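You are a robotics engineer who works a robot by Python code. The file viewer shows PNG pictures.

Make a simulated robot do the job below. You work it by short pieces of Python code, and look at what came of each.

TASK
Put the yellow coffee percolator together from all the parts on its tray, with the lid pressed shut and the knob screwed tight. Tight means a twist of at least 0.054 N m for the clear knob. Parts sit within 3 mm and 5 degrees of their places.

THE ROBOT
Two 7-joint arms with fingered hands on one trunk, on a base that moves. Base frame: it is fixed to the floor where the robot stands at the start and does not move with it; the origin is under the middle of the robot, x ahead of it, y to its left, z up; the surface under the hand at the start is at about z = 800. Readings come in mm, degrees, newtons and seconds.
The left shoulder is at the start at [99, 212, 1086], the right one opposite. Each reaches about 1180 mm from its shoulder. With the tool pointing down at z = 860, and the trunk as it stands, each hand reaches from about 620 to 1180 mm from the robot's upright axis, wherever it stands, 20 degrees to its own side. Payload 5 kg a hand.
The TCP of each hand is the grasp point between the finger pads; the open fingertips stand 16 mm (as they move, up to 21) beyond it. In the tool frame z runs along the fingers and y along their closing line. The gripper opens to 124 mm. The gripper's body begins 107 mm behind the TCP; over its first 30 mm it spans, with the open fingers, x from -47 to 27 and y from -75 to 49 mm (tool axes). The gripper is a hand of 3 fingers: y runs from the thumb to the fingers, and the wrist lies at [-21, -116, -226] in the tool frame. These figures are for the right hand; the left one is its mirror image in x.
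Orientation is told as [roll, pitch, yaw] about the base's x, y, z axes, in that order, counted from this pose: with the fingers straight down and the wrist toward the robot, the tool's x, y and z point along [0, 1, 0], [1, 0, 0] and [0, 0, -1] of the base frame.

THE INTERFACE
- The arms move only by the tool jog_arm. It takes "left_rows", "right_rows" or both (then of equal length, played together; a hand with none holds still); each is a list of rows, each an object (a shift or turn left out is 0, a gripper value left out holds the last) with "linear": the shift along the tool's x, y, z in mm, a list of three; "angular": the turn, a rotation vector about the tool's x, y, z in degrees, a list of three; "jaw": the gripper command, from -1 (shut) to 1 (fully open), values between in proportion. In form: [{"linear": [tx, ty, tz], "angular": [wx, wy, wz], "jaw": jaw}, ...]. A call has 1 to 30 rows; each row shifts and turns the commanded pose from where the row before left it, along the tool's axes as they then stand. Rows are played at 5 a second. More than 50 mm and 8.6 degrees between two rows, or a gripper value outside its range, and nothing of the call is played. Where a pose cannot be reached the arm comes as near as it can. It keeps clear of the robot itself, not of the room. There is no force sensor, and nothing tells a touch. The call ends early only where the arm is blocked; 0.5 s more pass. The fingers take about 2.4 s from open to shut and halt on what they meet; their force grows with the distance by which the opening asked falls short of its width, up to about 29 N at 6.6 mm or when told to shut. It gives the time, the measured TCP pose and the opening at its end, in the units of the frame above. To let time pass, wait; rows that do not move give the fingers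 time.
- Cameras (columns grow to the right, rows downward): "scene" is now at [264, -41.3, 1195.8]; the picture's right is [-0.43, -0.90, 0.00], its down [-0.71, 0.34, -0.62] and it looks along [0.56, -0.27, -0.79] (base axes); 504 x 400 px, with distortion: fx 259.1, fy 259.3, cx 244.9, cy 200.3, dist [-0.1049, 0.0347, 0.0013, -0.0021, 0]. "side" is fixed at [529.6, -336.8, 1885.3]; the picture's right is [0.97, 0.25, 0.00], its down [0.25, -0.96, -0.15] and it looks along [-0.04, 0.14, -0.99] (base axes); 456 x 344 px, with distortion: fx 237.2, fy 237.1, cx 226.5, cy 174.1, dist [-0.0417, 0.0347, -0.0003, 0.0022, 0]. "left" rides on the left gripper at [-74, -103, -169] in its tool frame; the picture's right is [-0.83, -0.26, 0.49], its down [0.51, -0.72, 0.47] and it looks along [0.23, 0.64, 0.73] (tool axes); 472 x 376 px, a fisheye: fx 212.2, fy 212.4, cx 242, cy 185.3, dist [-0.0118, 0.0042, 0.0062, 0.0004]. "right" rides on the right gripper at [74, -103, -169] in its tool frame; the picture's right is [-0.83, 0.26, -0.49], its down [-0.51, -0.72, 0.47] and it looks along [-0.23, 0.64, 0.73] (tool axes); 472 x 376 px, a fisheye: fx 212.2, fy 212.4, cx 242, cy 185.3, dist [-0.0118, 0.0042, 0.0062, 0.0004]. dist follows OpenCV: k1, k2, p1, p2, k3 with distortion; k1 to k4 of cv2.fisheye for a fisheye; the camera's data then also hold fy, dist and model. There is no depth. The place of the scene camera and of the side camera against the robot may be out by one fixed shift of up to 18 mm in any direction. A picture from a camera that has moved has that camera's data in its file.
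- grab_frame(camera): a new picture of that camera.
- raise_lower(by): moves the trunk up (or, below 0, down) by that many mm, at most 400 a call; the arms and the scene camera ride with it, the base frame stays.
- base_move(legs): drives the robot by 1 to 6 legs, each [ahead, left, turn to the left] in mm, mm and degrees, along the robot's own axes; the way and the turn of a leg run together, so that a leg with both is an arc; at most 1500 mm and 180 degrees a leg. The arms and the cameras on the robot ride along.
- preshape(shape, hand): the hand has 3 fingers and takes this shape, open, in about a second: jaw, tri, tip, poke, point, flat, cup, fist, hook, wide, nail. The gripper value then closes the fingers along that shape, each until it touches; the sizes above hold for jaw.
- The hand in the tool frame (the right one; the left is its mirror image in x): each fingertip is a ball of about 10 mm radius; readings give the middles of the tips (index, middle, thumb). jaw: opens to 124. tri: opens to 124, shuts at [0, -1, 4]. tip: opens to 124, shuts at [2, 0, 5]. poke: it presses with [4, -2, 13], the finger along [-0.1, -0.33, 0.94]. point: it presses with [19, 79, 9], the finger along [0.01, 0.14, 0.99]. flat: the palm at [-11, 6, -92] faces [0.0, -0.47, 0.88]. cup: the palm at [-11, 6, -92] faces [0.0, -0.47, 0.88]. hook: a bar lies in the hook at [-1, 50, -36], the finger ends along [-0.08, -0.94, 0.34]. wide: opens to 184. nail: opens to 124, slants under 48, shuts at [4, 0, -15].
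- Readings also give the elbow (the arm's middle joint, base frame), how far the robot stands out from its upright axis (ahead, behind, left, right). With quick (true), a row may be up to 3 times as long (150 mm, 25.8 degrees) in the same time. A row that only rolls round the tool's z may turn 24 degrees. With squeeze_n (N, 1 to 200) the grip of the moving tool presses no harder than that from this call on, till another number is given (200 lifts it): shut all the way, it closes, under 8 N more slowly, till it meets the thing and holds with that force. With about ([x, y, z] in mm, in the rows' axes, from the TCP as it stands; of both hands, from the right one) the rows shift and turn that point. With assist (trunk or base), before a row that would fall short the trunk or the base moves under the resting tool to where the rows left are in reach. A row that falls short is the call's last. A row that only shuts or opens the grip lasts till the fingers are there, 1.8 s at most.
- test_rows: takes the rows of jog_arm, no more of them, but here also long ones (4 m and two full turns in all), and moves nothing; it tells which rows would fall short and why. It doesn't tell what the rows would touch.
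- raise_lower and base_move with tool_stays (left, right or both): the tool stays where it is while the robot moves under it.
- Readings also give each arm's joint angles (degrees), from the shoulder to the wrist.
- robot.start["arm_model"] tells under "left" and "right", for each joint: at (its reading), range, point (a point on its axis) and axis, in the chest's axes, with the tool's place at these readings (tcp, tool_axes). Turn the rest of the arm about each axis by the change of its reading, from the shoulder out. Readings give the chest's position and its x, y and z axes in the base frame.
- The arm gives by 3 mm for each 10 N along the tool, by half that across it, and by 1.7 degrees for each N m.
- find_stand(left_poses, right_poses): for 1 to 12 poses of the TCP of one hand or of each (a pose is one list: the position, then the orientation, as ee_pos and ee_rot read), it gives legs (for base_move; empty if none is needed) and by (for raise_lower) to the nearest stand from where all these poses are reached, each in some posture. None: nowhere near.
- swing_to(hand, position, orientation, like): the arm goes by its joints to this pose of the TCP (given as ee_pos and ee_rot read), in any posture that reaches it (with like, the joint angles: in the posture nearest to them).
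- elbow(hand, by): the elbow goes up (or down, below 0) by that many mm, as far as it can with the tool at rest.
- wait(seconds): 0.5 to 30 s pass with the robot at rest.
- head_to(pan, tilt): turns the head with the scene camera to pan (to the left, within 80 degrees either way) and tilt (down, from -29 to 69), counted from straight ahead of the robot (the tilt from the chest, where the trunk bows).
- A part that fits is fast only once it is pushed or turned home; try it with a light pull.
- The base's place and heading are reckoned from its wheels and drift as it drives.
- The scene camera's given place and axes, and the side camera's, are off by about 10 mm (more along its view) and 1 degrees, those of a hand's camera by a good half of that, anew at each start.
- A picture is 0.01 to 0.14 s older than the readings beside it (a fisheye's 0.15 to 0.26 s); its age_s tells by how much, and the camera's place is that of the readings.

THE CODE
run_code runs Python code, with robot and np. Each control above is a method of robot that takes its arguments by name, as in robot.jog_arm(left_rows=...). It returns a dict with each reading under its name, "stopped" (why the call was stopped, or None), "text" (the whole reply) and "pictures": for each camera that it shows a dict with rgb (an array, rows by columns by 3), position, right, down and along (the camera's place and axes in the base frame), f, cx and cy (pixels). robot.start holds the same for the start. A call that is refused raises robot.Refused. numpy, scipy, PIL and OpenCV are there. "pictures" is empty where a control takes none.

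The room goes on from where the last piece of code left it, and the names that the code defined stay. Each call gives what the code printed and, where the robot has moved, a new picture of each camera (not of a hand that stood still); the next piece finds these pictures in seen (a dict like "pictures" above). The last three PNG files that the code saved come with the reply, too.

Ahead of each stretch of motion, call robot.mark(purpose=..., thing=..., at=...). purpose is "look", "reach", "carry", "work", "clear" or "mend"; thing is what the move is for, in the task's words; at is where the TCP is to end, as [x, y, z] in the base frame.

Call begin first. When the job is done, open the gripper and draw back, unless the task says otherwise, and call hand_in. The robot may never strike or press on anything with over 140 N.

Request:
begin()

```text
The code runs in /workdir/runs/start0.
t: 0.0
left_ee_pos: [770.8, -25.1, 1116.0]
left_ee_rot: [0.0, 0.1, 0.0]
left_finger_gap: 123.8
left_shape: jaw
left_fingertips: [[-9.2, 70.8, 4.5], [16.3, 71.7, 4.5], [-0.3, -71.6, 2.0]]
left_joint angles: [120.5, 17.4, -49.7, 99.5, 49.8, -115.2, 57.9]
left_elbow: [563.6, 328.9, 1061.3]
right_ee_pos: [522.5, -654.8, 1060.5]
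right_ee_rot: [-0.1, 0.0, 0.0]
right_finger_gap: 123.6
right_shape: jaw
right_fingertips: [[8.8, 70.9, 3.8], [-16.0, 71.5, 5.3], [0.4, -72.0, 1.2]]
right_joint angles: [29.3, 71.7, 52.8, 109.2, 79.9, -101.1, 4.4]
right_elbow: [106.0, -677.6, 960.7]
trunk travel left (down, up): [-275.0, 288.0]
robot x, y, heading: [4.3, 0.0, 0.3]
stands out: [867.0, 297.0, 416.0, 770.0]
chest position: [83.3, 1.3, 1098.7]
chest axes: [[0.8074, 0.0, -0.59], [0.0, 1.0, 0.0], [0.59, 0.0, 0.8074]]
head pan, tilt: [-25.7, 52.0]
at 0 s; pictures: scene, right, left, side
```

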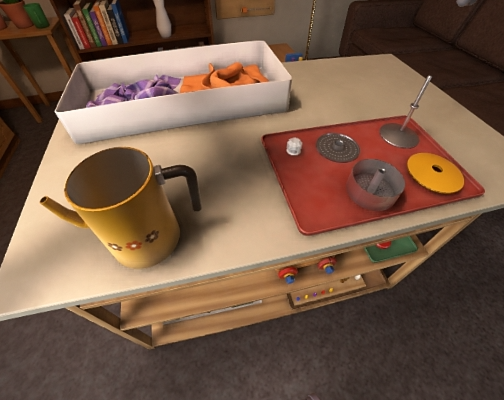

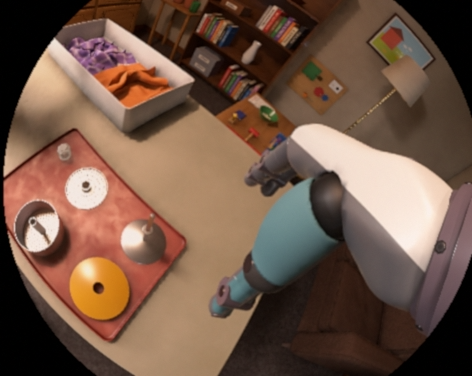

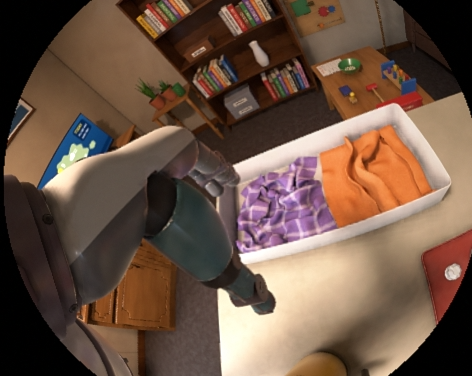

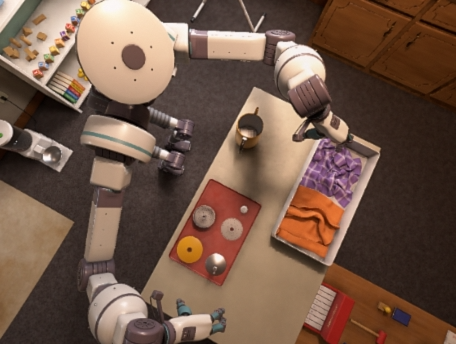

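```python
import cv2, json
from PIL import Image
S=robot.start
print(S.keys())
for k,p in S['pictures'].items():
    print(k,{a:(b if a!='rgb' else b.shape) for a,b in p.items()})
print(S['arm_model'])
def crop(p,box,s,name):
    im=Image.fromarray(p['rgb'] if isinstance(p,dict) else p).crop(box)
    im=im.resize((im.width*s,im.height*s),Image.BICUBIC); im.save(name)
P0=S['pictures']
crop(P0['scene'],(250,60,500,250),5,'a.png')
crop(P0['scene'],(20,130,230,290),5,'b.png')
crop(P0['right'],(0,120,200,345),5,'c.png')
```

```text
dict_keys(['stopped', 'text', 't', 'left_ee_pos', 'left_ee_rot', 'left_finger_gap', 'left_shape', 'left_fingertips', 'left_joint angles', 'left_elbow', 'right_ee_pos', 'right_ee_rot', 'right_finger_gap', 'right_shape', 'right_fingertips', 'right_joint angles', 'right_elbow', 'trunk travel left (down, up)', 'robot x, y, heading', 'stands out', 'chest position', 'chest axes', 'head pan, tilt', 'pictures', 'arm_model'])
scene {'position': array([ 264. ,  -41.3, 1195.8]), 'right': array([-0.4329, -0.9014,  0.    ]), 'down': array([-0.7099,  0.3409, -0.6163]), 'along': array([ 0.5556, -0.2668, -0.7875]), 'f': 259.1, 'cx': 244.9, 'cy': 200.3, 'fy': 259.3, 'dist': array([-0.1049,  0.0347,  0.0013, -0.0021,  0.    ]), 'model': 'radial', 'age_s': 0.046, 'rgb': (400, 504, 3)}
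right {'position': array([ 418.3, -580.9, 1230.1]), 'right': array([ 0.2624, -0.8298,  0.4926]), 'down': array([-0.7213, -0.5077, -0.4712]), 'along': array([ 0.641 , -0.2317, -0.7318]), 'f': 212.2, 'cx': 242.0, 'cy': 185.3, 'fy': 212.4, 'dist': array([-0.0118,  0.0042,  0.0062,  0.0004]), 'model': 'fisheye', 'age_s': 0.22, 'rgb': (376, 472, 3)}
left {'position': array([ 669. ,  -99. , 1284.8]), 'right': array([-0.2621, -0.8303, -0.4918]), 'down': array([-0.7214,  0.5071, -0.4716]), 'along': array([ 0.641 ,  0.2312, -0.7318]), 'f': 212.2, 'cx': 242.0, 'cy': 185.3, 'fy': 212.4, 'dist': array([-0.0118,  0.0042,  0.0062,  0.0004]), 'model': 'fisheye', 'age_s': 0.209, 'rgb': (376, 472, 3)}
side {'position': array([ 529.6, -336.8, 1885.3]), 'right': array([0.9678, 0.2517, 0.    ]), 'down': array([ 0.249 , -0.9574, -0.1465]), 'along': array([-0.0369,  0.1418, -0.9892]), 'f': 237.2, 'cx': 226.5, 'cy': 174.1, 'fy': 237.1, 'dist': array([-0.0417,  0.0347, -0.0003,  0.0022,  0.    ]), 'model': 'radial', 'age_s': 0.096, 'rgb': (344, 456, 3)}
{'left': {'at': [120.51, 17.36, -49.66, 99.53, 49.83, -115.17, 57.93], 'range': [[-66.0, 170.0], [-23.0, 147.0], [-147.0, 147.0], [2.0, 144.0], [-164.0, 164.0], [-115.0, 115.0], [-172.0, 172.0]], 'point': [[20.0, 127.9, 0.0], [20.0, 211.7, 0.0], [138.0, 254.5, 69.5], [408.6, 328.4, 256.0], [399.2, 226.2, 359.6], [319.0, -4.1, 534.9], [371.7, -4.0, 518.9]], 'axis': [[0.0, -1.0, 0.0], [-0.5077, 0.0, 0.8615], [-0.8223, -0.2984, -0.4846], [0.5534, -0.6178, -0.5586], [0.2669, 0.7669, -0.5836], [-0.2458, -0.5314, -0.8107], [-0.9569, -0.0005, 0.2905]], 'slides': [False, False, False, False, False, False, False], 'tcp': [545.5, -25.3, 421.0], 'tool_axes': [[-0.0006, 1.0, -0.0004], [0.8078, 0.0007, 0.5894], [0.5894, 0.0, -0.8078]]}, 'right': {'at': [29.28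, 71.68, 52.78, 109.19, 79.87, -101.13, 4.42], 'range': [[-66.0, 170.0], [-23.0, 147.0], [-147.0, 147.0], [2.0, 144.0], [-164.0, 164.0], [-115.0, 115.0], [-172.0, 172.0]], 'point': [[20.0, -128.0, 0.0], [20.0, -211.7, 0.0], [42.1, -348.0, -39.4], [99.2, -674.9, -96.9], [120.2, -699.3, 45.3], [149.9, -676.6, 343.2], [202.5, -676.6, 327.3]], 'axis': [[0.0, -1.0, 0.0], [-0.8723, 0.0, -0.489], [0.1538, -0.9493, -0.2742], [-0.9754, -0.1902, 0.1115], [0.0986, 0.0756, 0.9922], [0.0225, -0.997, 0.0738], [0.9571, 0.0002, -0.2898]], 'slides': [False, False, False, False, False, False, False], 'tcp': [376.4, -655.2, 229.5], 'tool_axes': [[-0.0002, 1.0, -0.0001], [0.8074, 0.0002, 0.59], [0.59, 0.0001, -0.8074]]}}
at 0 s; pictures: a.png, b.png, c.png
```

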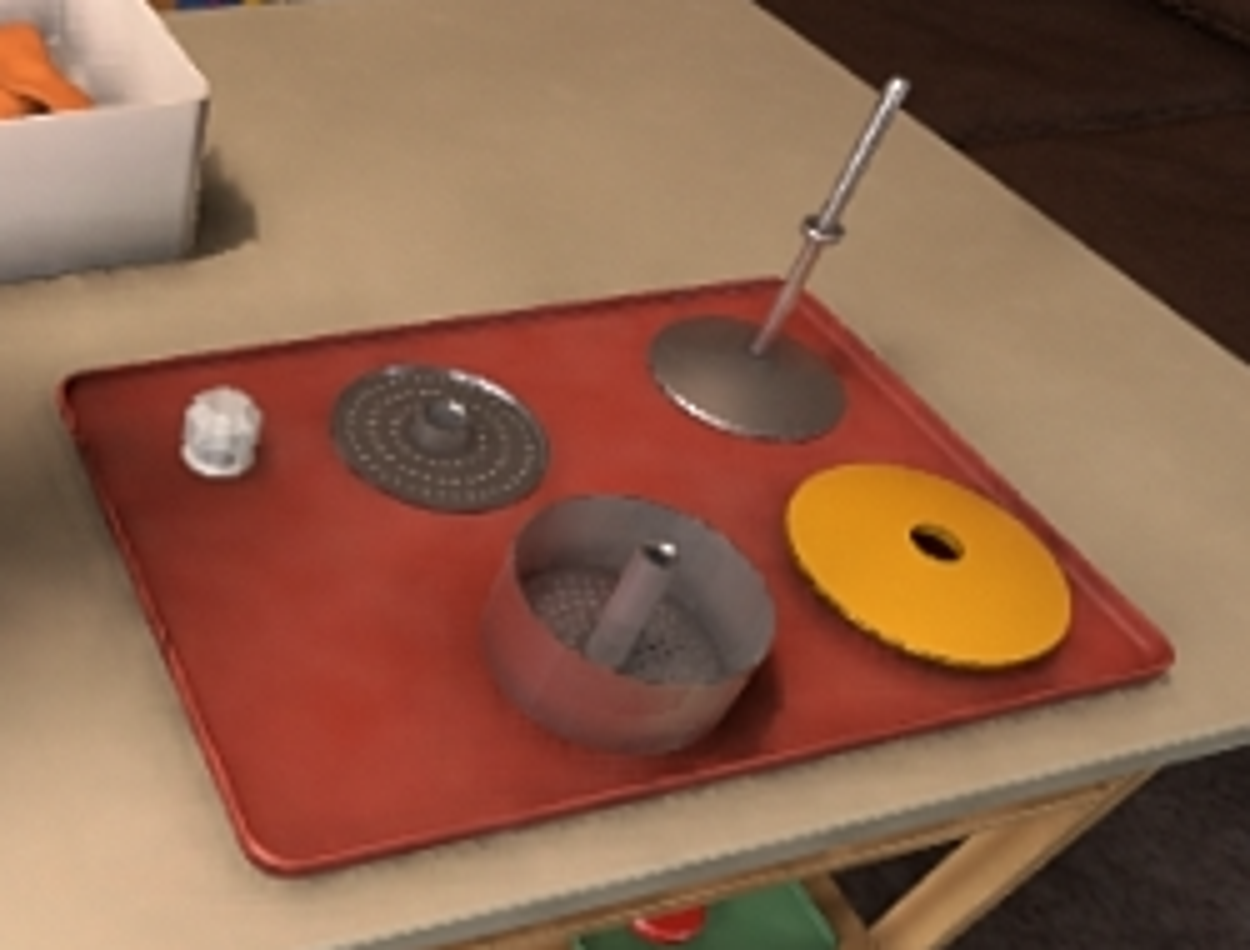

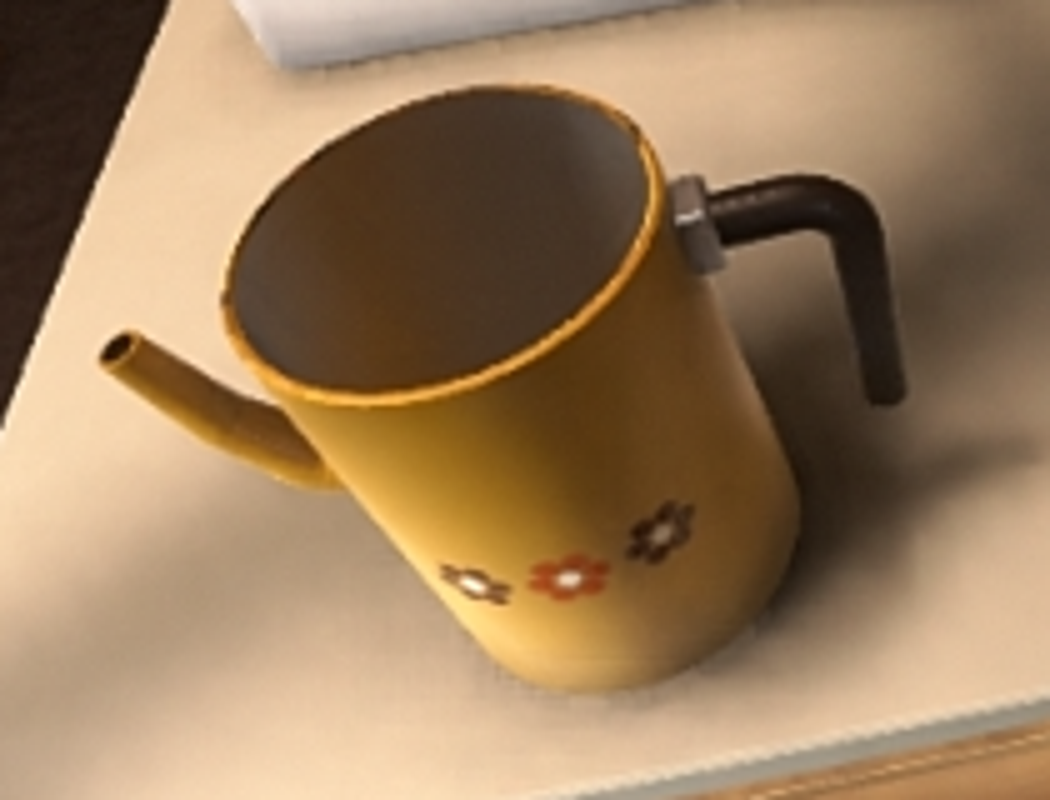

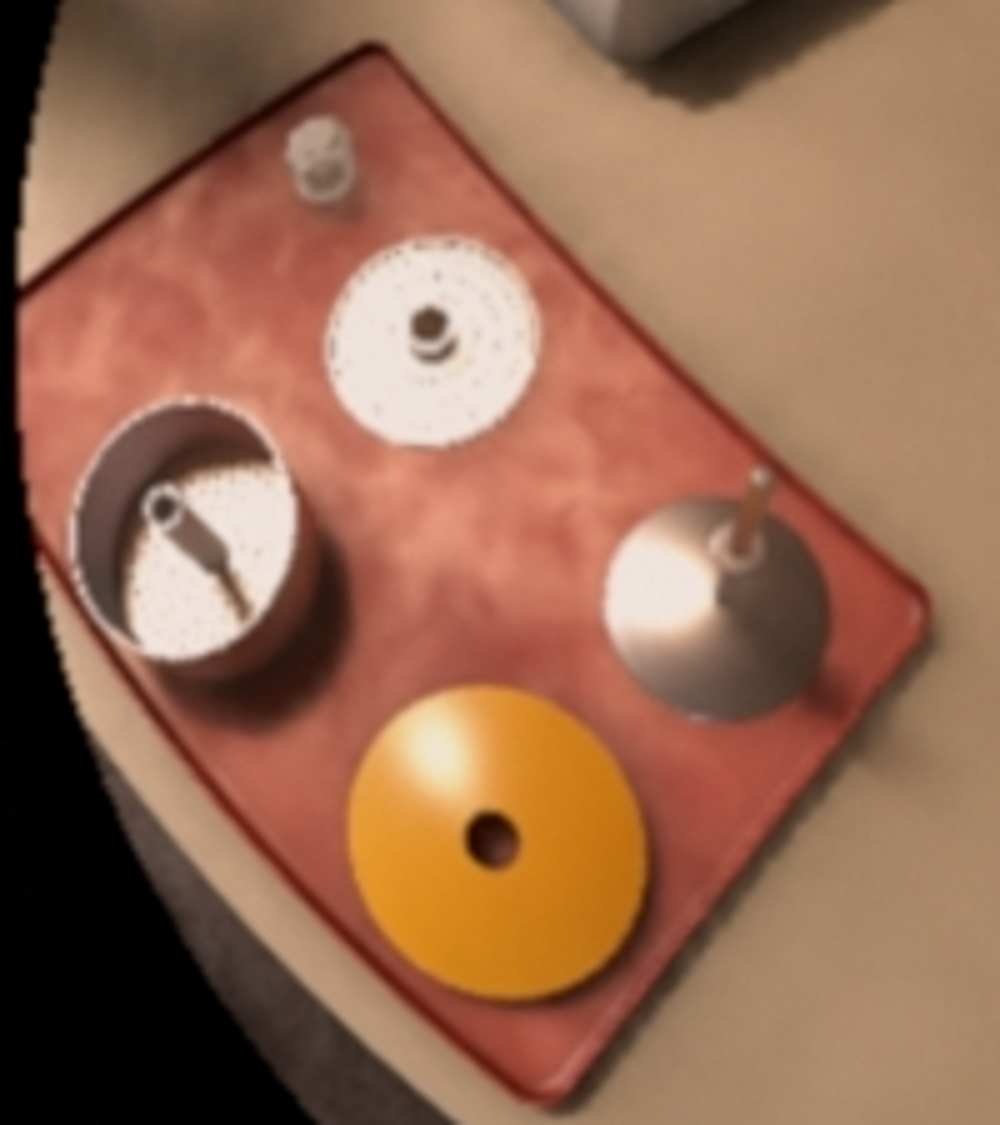

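```python
from scipy.spatial.transform import Rotation as Rot
from scipy.optimize import least_squares
np.set_printoptions(precision=2,suppress=True,linewidth=150)
def camR(p):
    R=np.array([p['right'],p['down'],p['along']],float)
    u,s,vt=np.linalg.svd(R); return u@vt
def KK(p): return np.array([[p['f'],0,p['cx']],[0,p['fy'],p['cy']],[0,0,1.]])
def proj(p,X):
    X=np.atleast_2d(np.array(X,float)); c=(X-p['position'])@camR(p).T
    d=p['dist']
    if p['model']=='fisheye':
        r=np.hypot(c[:,0],c[:,1]); th=np.arctan2(r,c[:,2])
        td=th*(1+d[0]*th**2+d[1]*th**4+d[2]*th**6+d[3]*th**8)
        x=c[:,0]/np.maximum(r,1e-9)*td; y=c[:,1]/np.maximum(r,1e-9)*td
    else:
        a=c[:,0]/c[:,2]; b=c[:,1]/c[:,2]; r2=a*a+b*b
        k=1+d[0]*r2+d[1]*r2**2+d[4]*r2**3
        x=a*k+2*d[2]*a*b+d[3]*(r2+2*a*a); y=b*k+d[2]*(r2+2*b*b)+2*d[3]*a*b
    return np.c_[p['f']*x+p['cx'],p['fy']*y+p['cy']]
def ray(p,uv):
    uv=np.atleast_2d(np.array(uv,float)); d=p['dist']
    x=(uv[:,0]-p['cx'])/p['f']; y=(uv[:,1]-p['cy'])/p['fy']
    if p['model']=='fisheye':
        td=np.hypot(x,y); th=td.copy()
        for i in range(30): th=td/(1+d[0]*th**2+d[1]*th**4+d[2]*th**6+d[3]*th**8)
        c=np.c_[np.sin(th)*x/np.maximum(td,1e-9),np.sin(th)*y/np.maximum(td,1e-9),np.cos(th)]
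    else:
        a,b=x.copy(),y.copy()
        for i in range(50):
            r2=a*a+b*b;k=1+d[0]*r2+d[1]*r2**2+d[4]*r2**3
            a,b=(x-2*d[2]*a*b-d[3]*(r2+2*a*a))/k,(y-d[2]*(r2+2*b*b)-2*d[3]*a*b)/k
        c=np.c_[a,b,np.ones_like(a)]; c/=np.linalg.norm(c,axis=1)[:,None]
    return c@camR(p)
def onz(p,uv,z):
    r=ray(p,uv); t=(z-p['position'][2])/r[:,2]
    return np.squeeze(p['position']+r*t[:,None])
def tri(obs):
    A=np.zeros((3,3));b=np.zeros(3)
    for p,uv in obs:
        r=ray(p,uv)[0];M=np.eye(3)-np.outer(r,r);A+=M;b+=M@p['position']
    X=np.linalg.solve(A,b)
    return X,[ (proj(p,X)[0]-uv).round(1) for p,uv in obs]
def cu(u,v,x0,y0,s): return np.array([x0+(u+.5)/s-.5,y0+(v+.5)/s-.5])
sc=lambda u,v:cu(u,v,250,60,5); rr=lambda u,v:cu(u,v,0,120,5)
pts={'stemtop':(sc(899,86),rr(763,472)),'collar':(sc(823,231),rr(737,545)),'stemfoot':(sc(758,353),rr(723,598)),
'tubetop':(sc(660,552),rr(163,507)),'sprtop':(sc(446,411),rr(430,323)),'lidhole':(sc(937,541),rr(492,840)),'knobtop':(sc(222,408),rr(318,143)),
'c1':(sc(63,380),rr(373,42)),'c2':(sc(785,279),rr(932,605)),'c3':(sc(1174,660),rr(545,1104))}
for k,(a,b) in pts.items(): print(k,*tri([(P0['scene'],a),(P0['right'],b)]))
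crop(P0['side'],(150,90,300,300),5,'a.png')
crop(P0['left'],(250,220,472,376),5,'b.png')
```

```text
stemtop [ 527.43 -561.21  977.74] [array([2.3, 2.3]), array([ 1. , -4.7])]
collar [ 526.78 -561.21  916.24] [array([2.2, 1.9]), array([ 0.7, -3.8])]
stemfoot [ 526.9  -562.42  853.87] [array([2.1, 1.8]), array([ 0.6, -3.3])]
tubetop [ 432.66 -385.34  889.62] [array([2.4, 2. ]), array([ 0.8, -3.1])]
sprtop [ 556.61 -406.09  848.35] [array([2.1, 2.5]), array([ 0.8, -3.4])]
lidhole [ 408.06 -531.46  858.48] [array([2.1, 1.2]), array([ 0.4, -2.5])]
knobtop [ 587.06 -311.59  857.7 ] [array([2.2, 3.1]), array([ 1. , -3.7])]
c1 [ 653.54 -275.02  836.65] [array([1.9, 2.9]), array([ 0.8, -3.2])]
c2 [ 567.99 -632.85  847.79] [array([2.3, 2. ]), array([ 0.6, -3.7])]
c3 [ 330.84 -581.76  846.87] [array([0.8, 0.3]), array([ 0.1, -0.7])]
at 0 s; pictures: a.png, b.png
```

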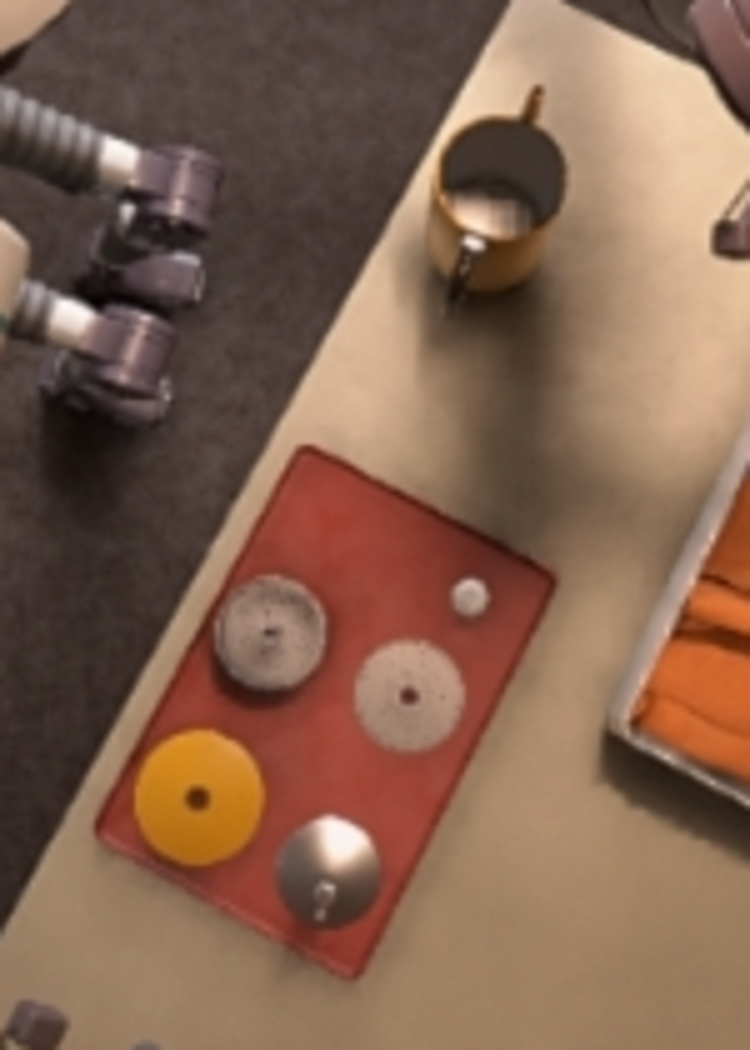

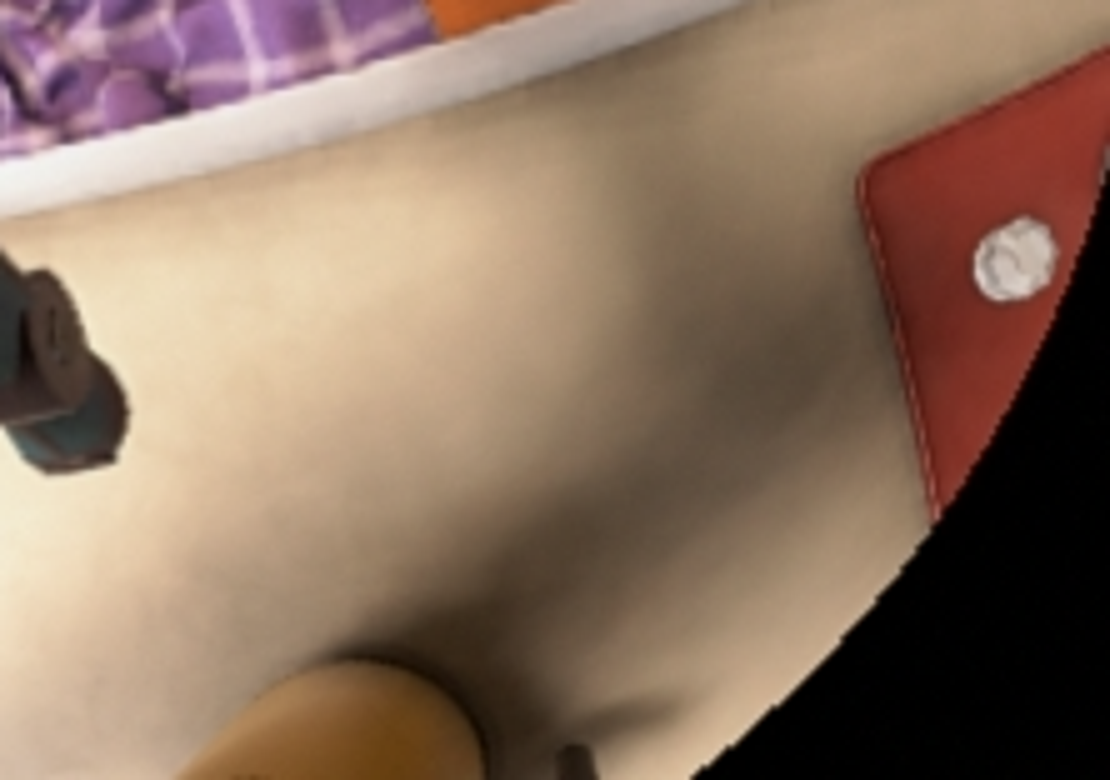

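```python
crop(P0['scene'],(0,20,504,330),3,'a.png')
crop(P0['right'],(0,0,330,376),3,'b.png')
crop(P0['side'],(120,60,456,344),4,'c.png')
```

```text
at 0 s; pictures: a.png, b.png, c.png
```

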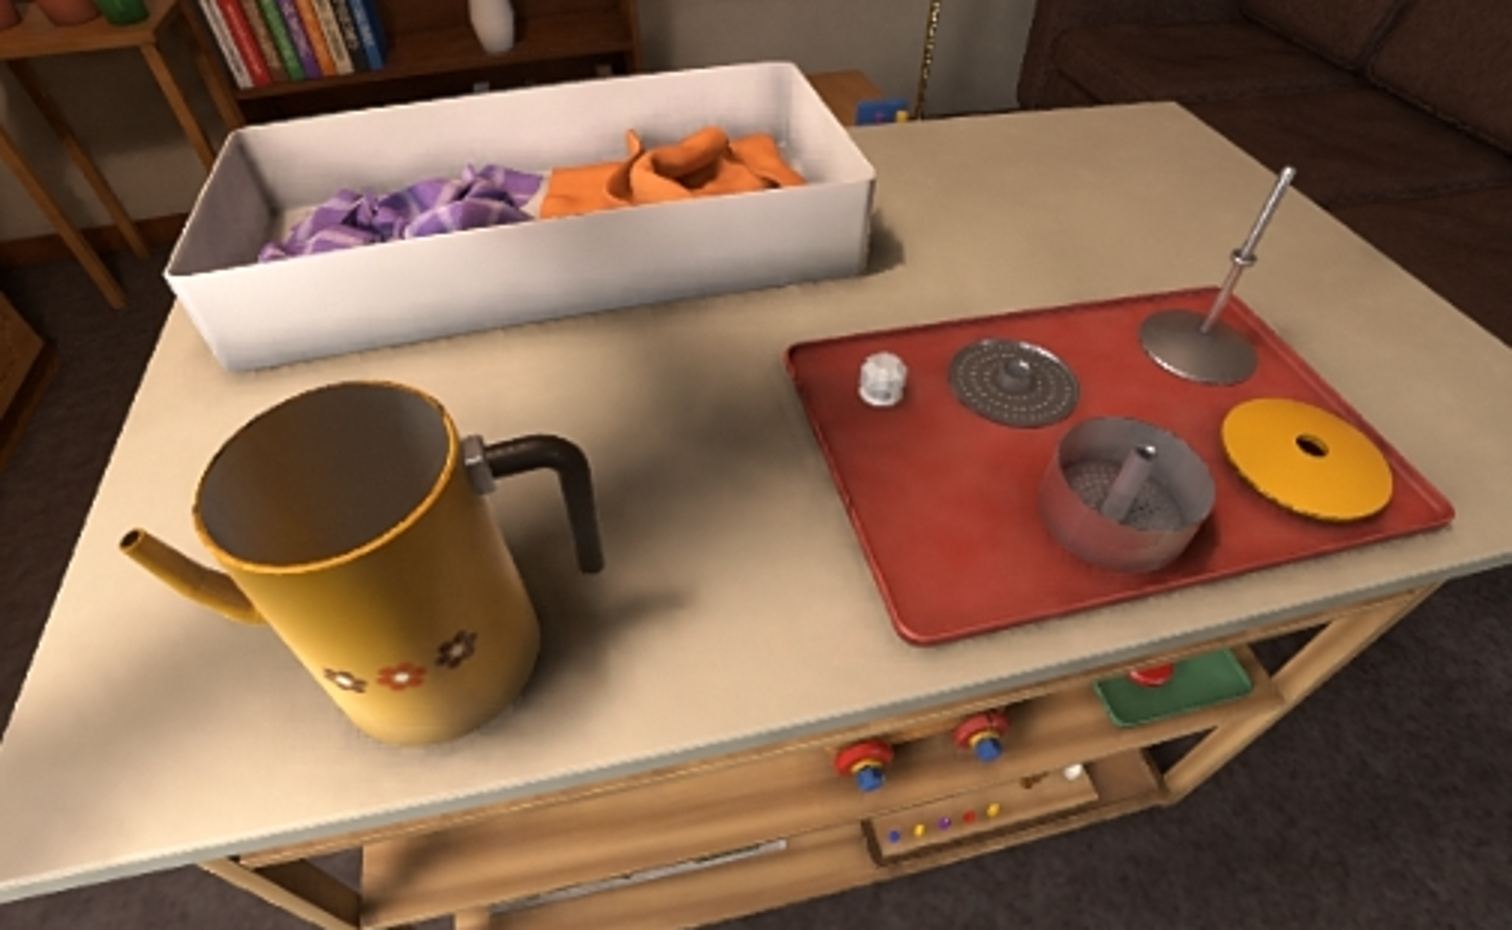

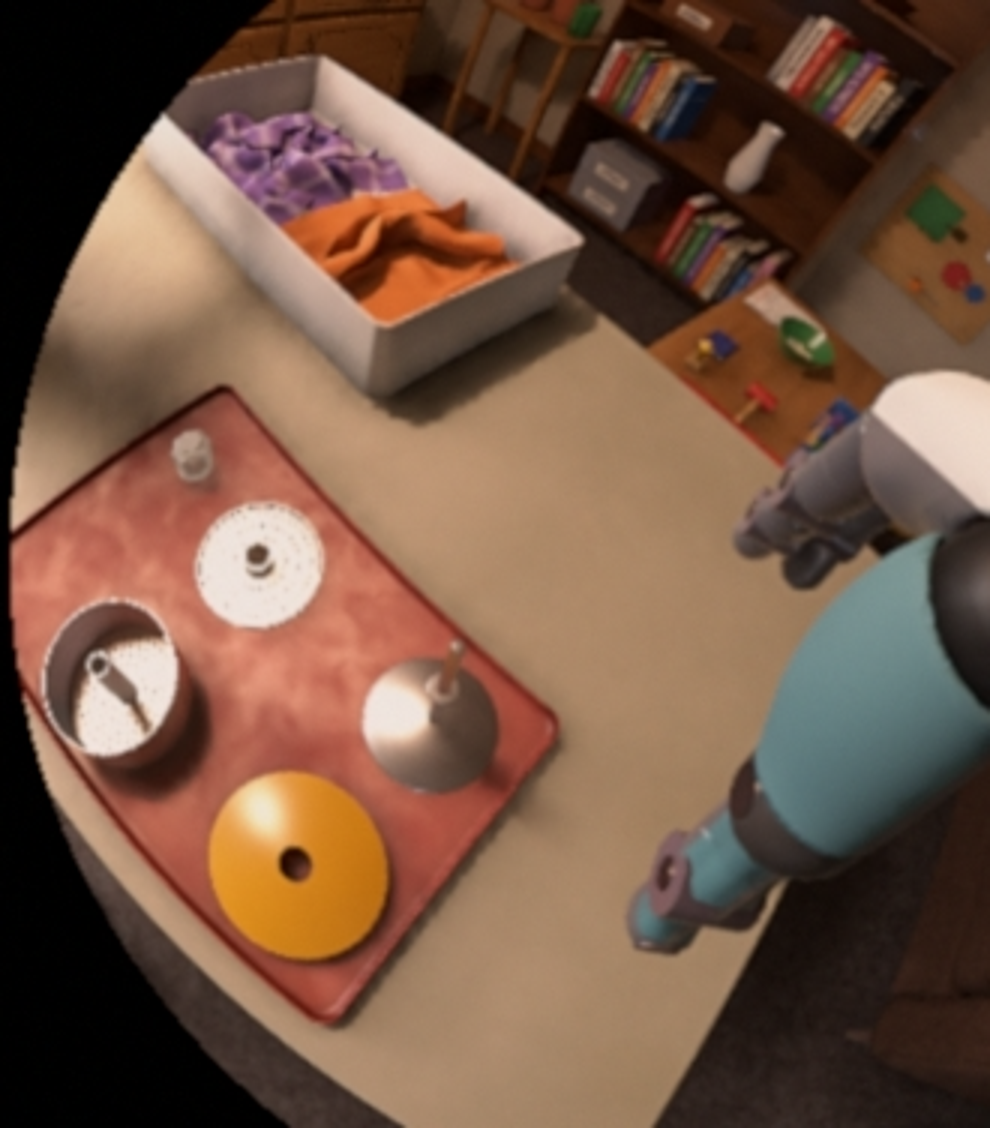

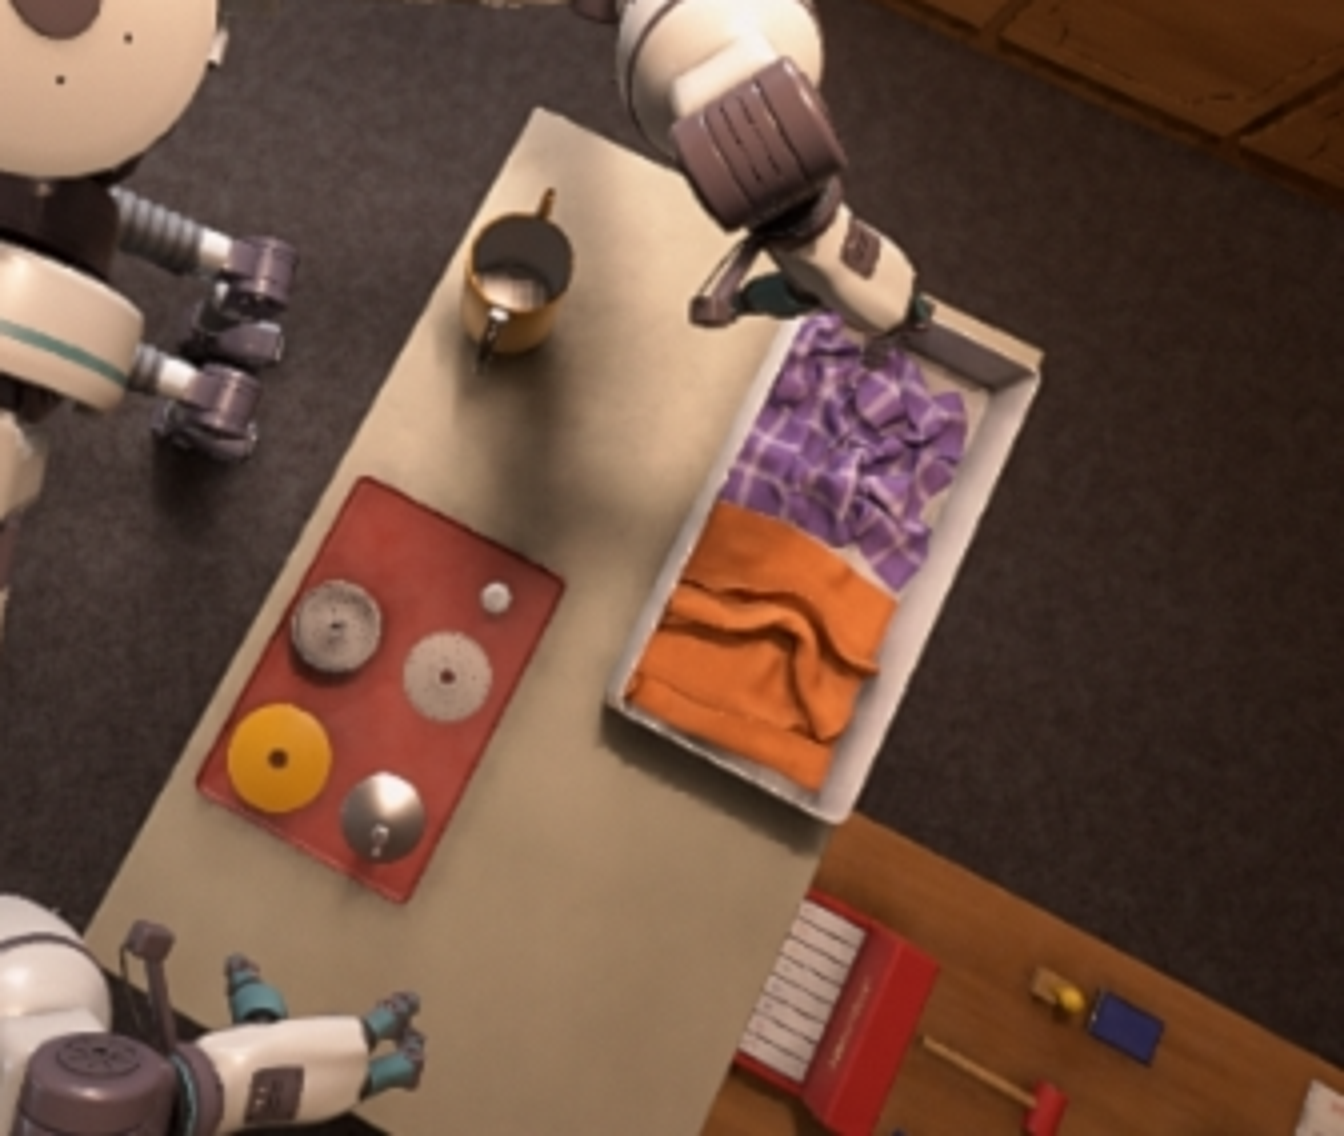

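```python
crop(P0['left'],(172,0,472,376),3,'d.png')
```

```text
at 0 s; pictures: d.png
```

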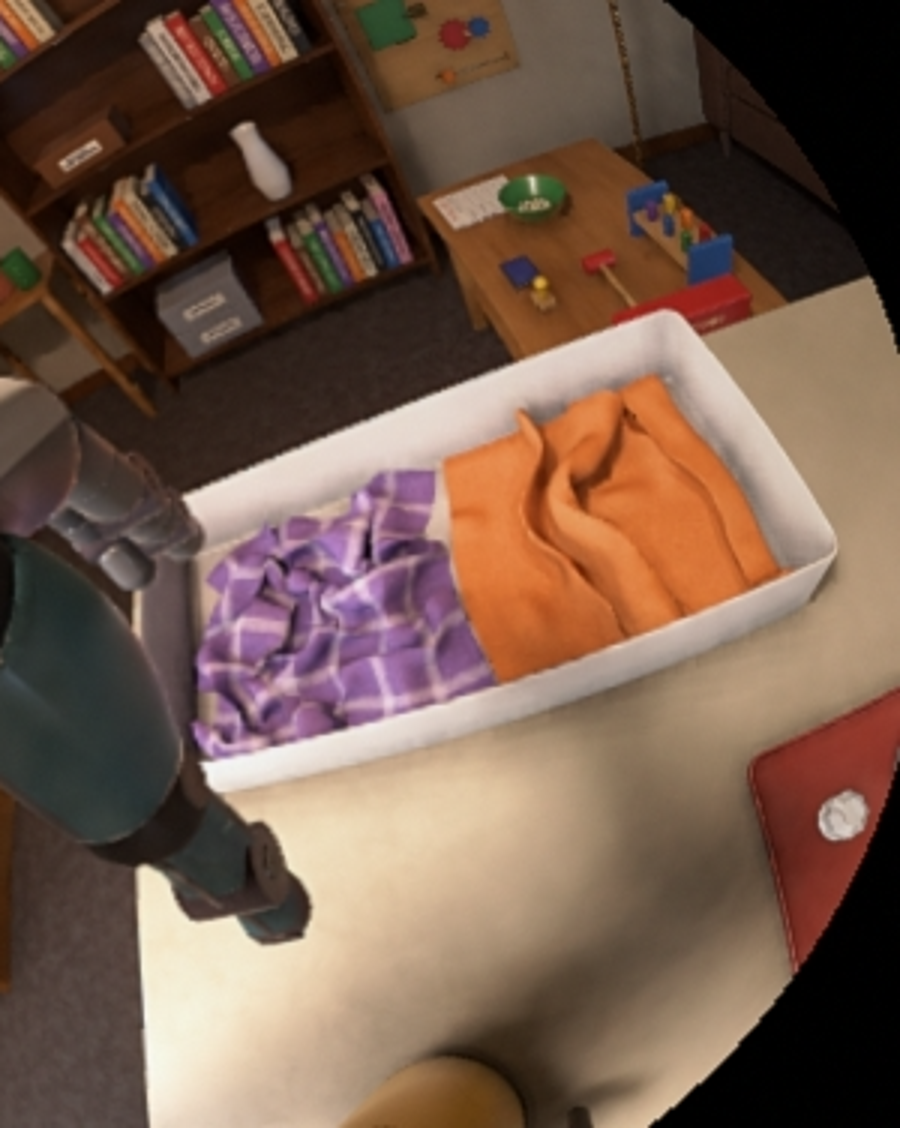

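```python
s3=lambda u,v:cu(u,v,0,20,3); r3=lambda u,v:cu(u,v,0,0,3); d4=lambda u,v:cu(u,v,120,60,4); d5=lambda u,v:cu(u,v,150,90,5); l3=lambda u,v:cu(u,v,172,0,3); l5=lambda u,v:cu(u,v,250,220,5); sb=lambda u,v:cu(u,v,20,130,5)
OBS=[] # (cam, pic, name, uv, sigma)
def add(cam,pic,name,uv,sg=0.5): OBS.append((cam,pic,name,np.array(uv,float),sg))
for k,(a,b) in pts.items():
    sg=0.8 if k in('c1','c2','c3','knobtop','stemfoot') else 0.4
    add('scene',P0['scene'],k,a,sg); add('right',P0['right'],k,b,sg)
for k,uv in dict(stemtop=d5(321,914),collar=d5(325,893),tubetop=d5(270,632),sprtop=d5(409,695),lidhole=d5(198,798),knobtop=d5(469,597),c1=d5(557,578),c2=d5(356,979),c3=d5(95,834),c4=d5(304,445),spout=d5(538,90),
   binA=d4(607,700),binB=d4(843,822),binC=d4(1039,373),tabA=d4(538,107),yball=d4(1070,999),hammer=d4(1045,1108)).items(): add('side',P0['side'],k,uv,0.6)
for k,uv in dict(c4=sc(272,874),spout=sb(118,347),binA=s3(874,177),binB=s3(790,63),binC=s3(236,131),binD=s3(167,274),vase=s3(497,52)).items(): add('scene',P0['scene'],k,uv,0.8)
for k,uv in dict(binA=r3(382,324),binB=r3(584,240),binC=r3(321,57),vase=r3(735,190),vasetop=r3(771,127),yball=r3(706,346),hammer=r3(762,396),bluedot=r3(975,293),reddot=r3(956,275),label=r3(612,177)).items(): add('right',P0['right'],k,uv,0.7)
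for k,uv in dict(binA=l3(836,550),binB=l3(672,311),binD=l3(203,765),vase=l3(280,197),vasetop=l3(242,127),yball=l3(541,284),hammer=l3(600,261),bluedot=l3(478,27),reddot=l3(455,34),label=l3(205,305),c1=l5(862,170),knobtop=l5(1020,257)).items(): add('left',P0['left'],k,uv,0.7)
CAL={c:np.zeros(6) for c in ['scene','side','left','right']}
def cor(cam,p,cal=None):
    c=CAL[cam] if cal is None else cal
    R=camR(p); q=dict(p); q['position']=p['position']+R.T@c[3:]
    R2=Rot.from_rotvec(np.radians(c[:3])).as_matrix()@R
    q['right'],q['down'],q['along']=R2; return q
PRI={'scene':(0.7,8),'side':(0.7,10),'left':(0.4,3.5),'right':(0.4,3.5)}
def BA(extra=None,verbose=True):
    cams=list(CAL); names=sorted({o[2] for o in OBS if sum(q[2]==o[2] for q in OBS)>1})
    X0=[tri([(cor(o[0],o[1]),o[3]) for o in OBS if o[2]==n])[0] for n in names]
    x0=np.r_[np.concatenate([CAL[c] for c in cams]),np.ravel(X0)]
    groups={}
    for o in OBS:
        if o[2] in names: groups.setdefault(id(o[1]),[]).append(o)
    def f(x):
        cal={c:x[6*i:6*i+6] for i,c in enumerate(cams)}; X=dict(zip(names,x[24:].reshape(-1,3))); r=[]
        for g in groups.values():
            q=cor(g[0][0],g[0][1],cal[g[0][0]])
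            r+=list(((proj(q,[X[o[2]] for o in g])-np.array([o[3] for o in g]))/np.array([o[4] for o in g])[:,None]).ravel())
        for c in cams: r+=list(cal[c][:3]/PRI[c][0])+list(cal[c][3:]/PRI[c][1])
        if extra: r+=list(extra(X,cal))
        return np.array(r)
    s=least_squares(f,x0,x_scale='jac')
    cov=np.linalg.inv(s.jac.T@s.jac); sd=np.sqrt(np.diag(cov))
    for i,c in enumerate(cams): CAL[c]=s.x[6*i:6*i+6]; print(c,CAL[c],sd[6*i:6*i+6])
    X=dict(zip(names,s.x[24:].reshape(-1,3)))
    if verbose:
        for i,n in enumerate(names): print(n,X[n].round(1),sd[24+3*i:27+3*i].round(1),[ (o[0][:2],*(proj(cor(o[0],o[1]),X[n])[0]-o[3]).round(1).tolist()) for o in OBS if o[2]==n])
    print('cost',s.cost,len(s.fun)-len(s.x)); return X
def ex(X,cal):
    r=[(X['c1'][2]-X[k][2])/0.7 for k in('c2','c3','c4')]+[(X['binA'][2]-X[k][2])/1.5 for k in('binB','binC','binD')]
    r+=list((X['stemtop']-X['collar'])[:2]/0.5)+list((X['stemtop']-X['stemfoot'])[:2]/0.7)
    return r
X=BA(ex)
```

```text
scene [-0.09  0.03 -0.71 -4.29 17.12 18.82] [0.25 0.23 0.21 3.67 4.08 3.09]
side [-0.26  0.14 -0.1  -1.76 -4.19 17.89] [0.32 0.33 0.25 5.51 5.67 5.69]
left [  0.37   0.1   -0.31  -6.97  -4.09 -13.93] [0.23 0.29 0.27 3.02 2.68 2.77]
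right [-0.06 -0.14 -0.34 -1.27  1.86  9.7 ] [0.21 0.24 0.23 2.85 3.01 2.65]
binA [ 732.6 -381.2  888.9] [3.6 3.1 4.5] [('si', 2.3, 0.8), ('sc', -0.3, 0.2), ('ri', -0.2, 1.1), ('le', 0.4, 1.2)]
binB [ 978.1 -440.   888.6] [5.4 3.7 4.6] [('si', 0.2, 0.6), ('sc', -1.5, -1.2), ('ri', 0.6, -0.1), ('le', 0.8, 1.6)]
binC [1092.7   61.6  887.5] [7.1 5.4 4.7] [('si', -0.5, 0.7), ('sc', -1.0, -1.2), ('ri', -0.2, 0.1)]
binD [849.8 107.3 888.3] [4.9 5.2 4.6] [('sc', 4.0, -0.5), ('le', -3.8, 1.3)]
bluedot [ 2419.5 -1247.8   684.8] [48.7 25.1 17.2] [('ri', -0.2, 0.2), ('le', -0.0, -0.3)]
c1 [ 662.1 -268.9  812.2] [3.4 3.1 4.9] [('sc', -1.1, 0.8), ('ri', -0.5, -0.0), ('si', -0.5, -0.8), ('le', 1.0, -1.4)]
c2 [ 577.7 -641.5  812.3] [3.5 4.1 4.9] [('sc', 0.1, 0.6), ('ri', 0.6, -0.3), ('si', -0.1, -0.4)]
c3 [ 329.9 -583.5  812.3] [3.5 3.7 4.9] [('sc', -0.1, 0.1), ('ri', 0.4, 0.0), ('si', -0.1, -0.5)]
c4 [ 414.3 -212.6  812.1] [3.2 3.4 4.9] [('si', -0.8, -0.3), ('sc', -0.2, -0.5)]
collar [ 533.9 -564.   885.9] [2.9 3.3 4.4] [('sc', -0.3, -0.1), ('ri', 0.2, 0.1), ('si', -0.2, -0.1)]
hammer [1486.1 -772.8  491. ] [15.2  8.5 13.5] [('si', 0.1, -0.1), ('ri', 0.1, 0.0), ('le', 0.1, 0.0)]
knobtop [ 590.6 -304.1  834.9] [3.2 3.  4.8] [('sc', -0.2, 1.3), ('ri', -1.9, -0.1), ('si', -0.2, -0.9), ('le', 0.7, -2.4)]
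label [2479.3  -38.5  268.5] [59.9 13.2 31.3] [('ri', 0.1, -0.1), ('le', 0.0, 0.2)]
lidhole [ 410.2 -530.7  826.5] [3.1 3.3 4.7] [('sc', 0.4, 0.3), ('ri', 0.2, -0.5), ('si', -0.1, -0.0)]
reddot [ 2424.1 -1161.2   690.4] [48.2 22.9 16.9] [('ri', -0.1, 0.1), ('le', -0.0, -0.1)]
spout [542.1 104.2 936.9] [4.3 5.  5. ] [('si', -0.2, 1.2), ('sc', -0.5, 0.1)]
sprtop [ 563.2 -402.9  822.1] [3.  3.  4.8] [('sc', 0.0, 0.1), ('ri', -0.0, -0.1), ('si', -0.1, 0.2)]
stemfoot [ 534.  -564.3  822.3] [3.  3.3 5.2] [('sc', -0.2, 0.0), ('ri', -0.2, -0.5)]
stemtop [ 534.1 -564.1  949.6] [2.9 3.3 4. ] [('sc', -0.2, -0.4), ('ri', -0.1, 0.5), ('si', -0.2, -0.2)]
tubetop [ 435.6 -378.7  863.9] [2.9 2.9 4.4] [('sc', 0.2, 0.2), ('ri', 0.1, -0.3), ('si', -0.3, 0.0)]
vase [2471.7 -430.8  459.2] [46.5 10.1 19.5] [('sc', -0.9, 0.1), ('ri', -0.2, 0.3), ('le', 0.6, -0.6)]
vasetop [2402.4 -419.3  736.6] [46.8  9.4 15.3] [('ri', 0.2, -0.2), ('le', 0.1, 0.3)]
yball [1481.5 -622.   519.5] [14.6  7.  12.6] [('si', 0.5, -0.4), ('ri', 0.0, 0.3), ('le', 0.8, -0.1)]
cost 105.18104364001162 71
at 0 s; pictures: none, as the robot has not moved
```

```python
PRI={'scene':(0.7,14),'side':(0.7,14),'left':(0.45,6),'right':(0.45,6)}
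OBS=[o for o in OBS if o[2]!='binD']
def ex(X,cal):
    r=[(X['c1'][2]-X[k][2])/0.7 for k in('c2','c3','c4')]+[(X['binA'][2]-X[k][2])/1.5 for k in('binB','binC')]
    r+=list((X['stemtop']-X['collar'])[:2]/0.5)+list((X['stemtop']-X['stemfoot'])[:2]/0.7)
    return r
X=BA(ex)
def fitcirc(obs,c0,r0,fixz=None,fixxy=None):
    # obs: list of (corrected pic, Nx2 uv)
    def un(x):
        c=np.array(x[:3])
        if fixz is not None: c[2]=fixz
        if fixxy is not None: c[:2]=fixxy
        return c,x[3]
    def f(x):
        c,r=un(x); out=[]
        for p,uv in obs:
            P=np.atleast_2d(onz(p,uv,c[2])); d=P-c; d=d/np.linalg.norm(d,axis=1)[:,None]
            a=proj(p,c+d*r); t=proj(p,c+d*r+np.cross([0,0,1],d)*0.5)-a; t/=np.linalg.norm(t,axis=1)[:,None]
            e=np.array(uv)-a; out+=list(e[:,0]*t[:,1]-e[:,1]*t[:,0])
        return np.r_[out,(x-np.r_[c0,r0])*1e-4]
    s=least_squares(f,np.r_[c0,r0].astype(float)); c,r=un(s.x)
    return c.round(1),round(r,1),round(float(np.sqrt(np.mean(s.fun[:-4]**2))),2)
C0={k:cor(k,p) for k,p in P0.items()}
A=np.array
print('pot rim outer',fitcirc([(C0['scene'],A([sb(*q) for q in [(222,305),(240,245),(310,160),(420,100),(520,85),(610,103),(660,160),(664,220),(615,300),(500,380),(380,407),(280,395),(235,350)]])),(C0['side'],A([d5(*q) for q in [(438,180),(457,133),(503,115),(548,133),(568,178),(550,224),(503,243),(455,225)]]))],[540,10,960],55))
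print('lid',fitcirc([(C0['scene'],A([sc(*q) for q in [(786,520),(810,478),(870,463),(950,478),(1030,530),(1071,605),(1050,650),(980,668),(890,645),(815,585)]])),(C0['right'],A([rr(*q) for q in [(348,830),(380,735),(480,685),(590,730),(648,865),(610,960),(510,1000),(400,950)]])),(C0['side'],A([d5(*q) for q in [(134,797),(199,729),(264,797),(199,866)]]))],[410,-530,815],55))
print('basket rim',fitcirc([(C0['scene'],A([sc(*q) for q in [(514,560),(540,510),(605,494),(690,512),(755,565),(775,625),(745,672),(680,687),(590,665),(530,610)]])),(C0['right'],A([rr(*q) for q in [(72,540),(100,450),(190,398),(270,440),(299,520),(265,610),(170,662),(100,625)]])),(C0['side'],A([d5(*q) for q in [(214,632),(270,574),(327,632),(270,690)]]))],[435,-378,850],47))
print('spreader',fitcirc([(C0['scene'],A([sc(*q) for q in [(331,425),(355,380),(410,363),(490,380),(550,455),(525,498),(465,513),(375,485)]])),(C0['right'],A([rr(*q) for q in [(325,350),(360,268),(440,234),(515,265),(541,330),(505,415),(425,447),(350,415)]])),(C0['side'],A([d5(*q) for q in [(354,695),(409,638),(465,695),(409,752)]]))],[563,-403,805],47))
print('foot',fitcirc([(C0['scene'],A([sc(*q) for q in [(648,360),(670,325),(715,315),(845,400),(825,433),(775,442),(690,415)]])),(C0['right'],A([rr(*q) for q in [(603,605),(635,525),(705,496),(805,540),(831,620),(800,692),(720,722),(635,682)]])),(C0['side'],A([d5(*q) for q in [(277,870),(330,814),(382,870),(330,927)]]))],[534,-564,805],45))
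```

```text
scene [ 0.05  0.38 -0.78 -9.66 14.36  3.07] [0.29 0.26 0.25 5.23 6.44 4.9 ]
side [-0.68  0.28 -0.17  3.22 -3.96  0.12] [0.35 0.36 0.28 6.75 6.86 8.64]
left [-0.06  0.11  0.32  1.47  0.62 -5.17] [0.25 0.32 0.32 4.93 4.26 4.62]
right [-0.24 -0.03 -0.41  1.71 -2.35  3.74] [0.23 0.26 0.25 4.56 5.   4.27]
binA [ 735.1 -376.1  896.4] [5.2 4.6 6.8] [('si', 2.2, 0.6), ('sc', 0.3, 0.4), ('ri', -0.5, 0.6), ('le', 0.5, 0.7)]
binB [ 979.1 -435.3  895.9] [7.7 5.1 6.9] [('si', -0.6, 0.1), ('sc', -0.1, -0.5), ('ri', -0.1, 0.0), ('le', -0.4, -0.3)]
binC [1101.    73.6  895.6] [9.9 7.6 7. ] [('si', -0.1, -0.0), ('sc', 0.0, -0.5), ('ri', -0.2, -0.3)]
bluedot [ 2424.5 -1243.5   696.7] [55.1 28.2 19.2] [('ri', 0.0, -0.0), ('le', 0.0, 0.0)]
c1 [ 666.4 -265.5  817.9] [5.  4.6 7.5] [('sc', 0.2, 0.3), ('ri', 0.6, -0.1), ('si', -0.3, -0.1), ('le', -0.3, 0.0)]
c2 [ 579.3 -639.1  817.9] [4.9 6.1 7.6] [('sc', 0.3, 0.5), ('ri', 0.5, -0.3), ('si', 0.0, -0.4)]
c3 [ 328.9 -581.2  817.9] [5.2 5.6 7.5] [('sc', -0.4, -0.4), ('ri', 0.1, 0.6), ('si', -0.0, -0.3)]
c4 [ 413.6 -205.5  817.7] [4.7 4.9 7.6] [('si', -0.8, -0.3), ('sc', -0.2, -0.6)]
collar [ 535.1 -561.7  892.3] [4.4 5.2 6.8] [('sc', -0.2, -0.1), ('ri', 0.2, 0.1), ('si', -0.2, -0.1)]
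hammer [1482.6 -766.1  504.6] [18.5 10.4 16.1] [('si', -0.1, 0.1), ('ri', 0.0, -0.1), ('le', -0.1, 0.1)]
knobtop [ 595.5 -301.   839.7] [4.6 4.5 7.3] [('sc', 0.3, 0.7), ('ri', -0.4, -0.4), ('si', 0.3, -0.2), ('le', 0.3, -0.5)]
label [2431.3  -44.   303.6] [63.2 14.5 32.8] [('ri', 0.1, -0.1), ('le', 0.0, 0.1)]
lidhole [ 410.2 -528.1  831.8] [4.6 5.1 7.4] [('sc', 0.2, 0.1), ('ri', 0.0, -0.2), ('si', -0.0, 0.1)]
reddot [ 2426.4 -1155.9   702.7] [54.4 25.7 18.8] [('ri', 0.1, -0.1), ('le', 0.0, 0.1)]
spout [543.6 117.5 946.5] [5.5 7.4 7.1] [('si', -0.0, 0.4), ('sc', -0.2, 0.0)]
sprtop [ 565.1 -398.7  827.3] [4.5 4.5 7.4] [('sc', 0.1, 0.2), ('ri', 0.0, -0.2), ('si', 0.0, 0.3)]
stemfoot [ 535.1 -562.   827.6] [4.4 5.2 7.7] [('sc', -0.1, 0.0), ('ri', -0.2, -0.3)]
stemtop [ 535.2 -561.8  956.9] [4.4 5.1 6.1] [('sc', -0.2, -0.3), ('ri', -0.1, 0.3), ('si', -0.3, -0.2)]
tubetop [ 435.8 -375.   869.7] [4.4 4.4 6.9] [('sc', 0.1, 0.1), ('ri', 0.0, -0.2), ('si', -0.3, 0.2)]
vase [2479.8 -423.1  467.4] [52.7 11.6 22.2] [('sc', 0.3, -0.1), ('ri', -0.3, 0.3), ('le', -0.3, -0.3)]
vasetop [2383.8 -414.9  751.4] [51.9 10.8 16.9] [('ri', 0.1, -0.1), ('le', 0.0, 0.1)]
yball [1478.6 -616.6  532.4] [18.   8.6 15.2] [('si', 0.2, -0.2), ('ri', -0.0, 0.2), ('le', 0.2, -0.2)]
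cost 22.232754042659423 69
pot rim outer (array([532.7,  31. , 956.7]), np.float64(55.2), 0.3)
lid (array([ 409.8, -528.5,  822.1]), np.float64(56.8), 0.34)
basket rim (array([ 435.8, -375.8,  852.9]), np.float64(47.4), 0.38)
spreader (array([ 564.7, -398.3,  815.7]), np.float64(49.1), 0.24)
foot (array([ 534.9, -561.5,  814.2]), np.float64(46.3), 0.24)
at 0 s; pictures: none, as the robot has not moved
```

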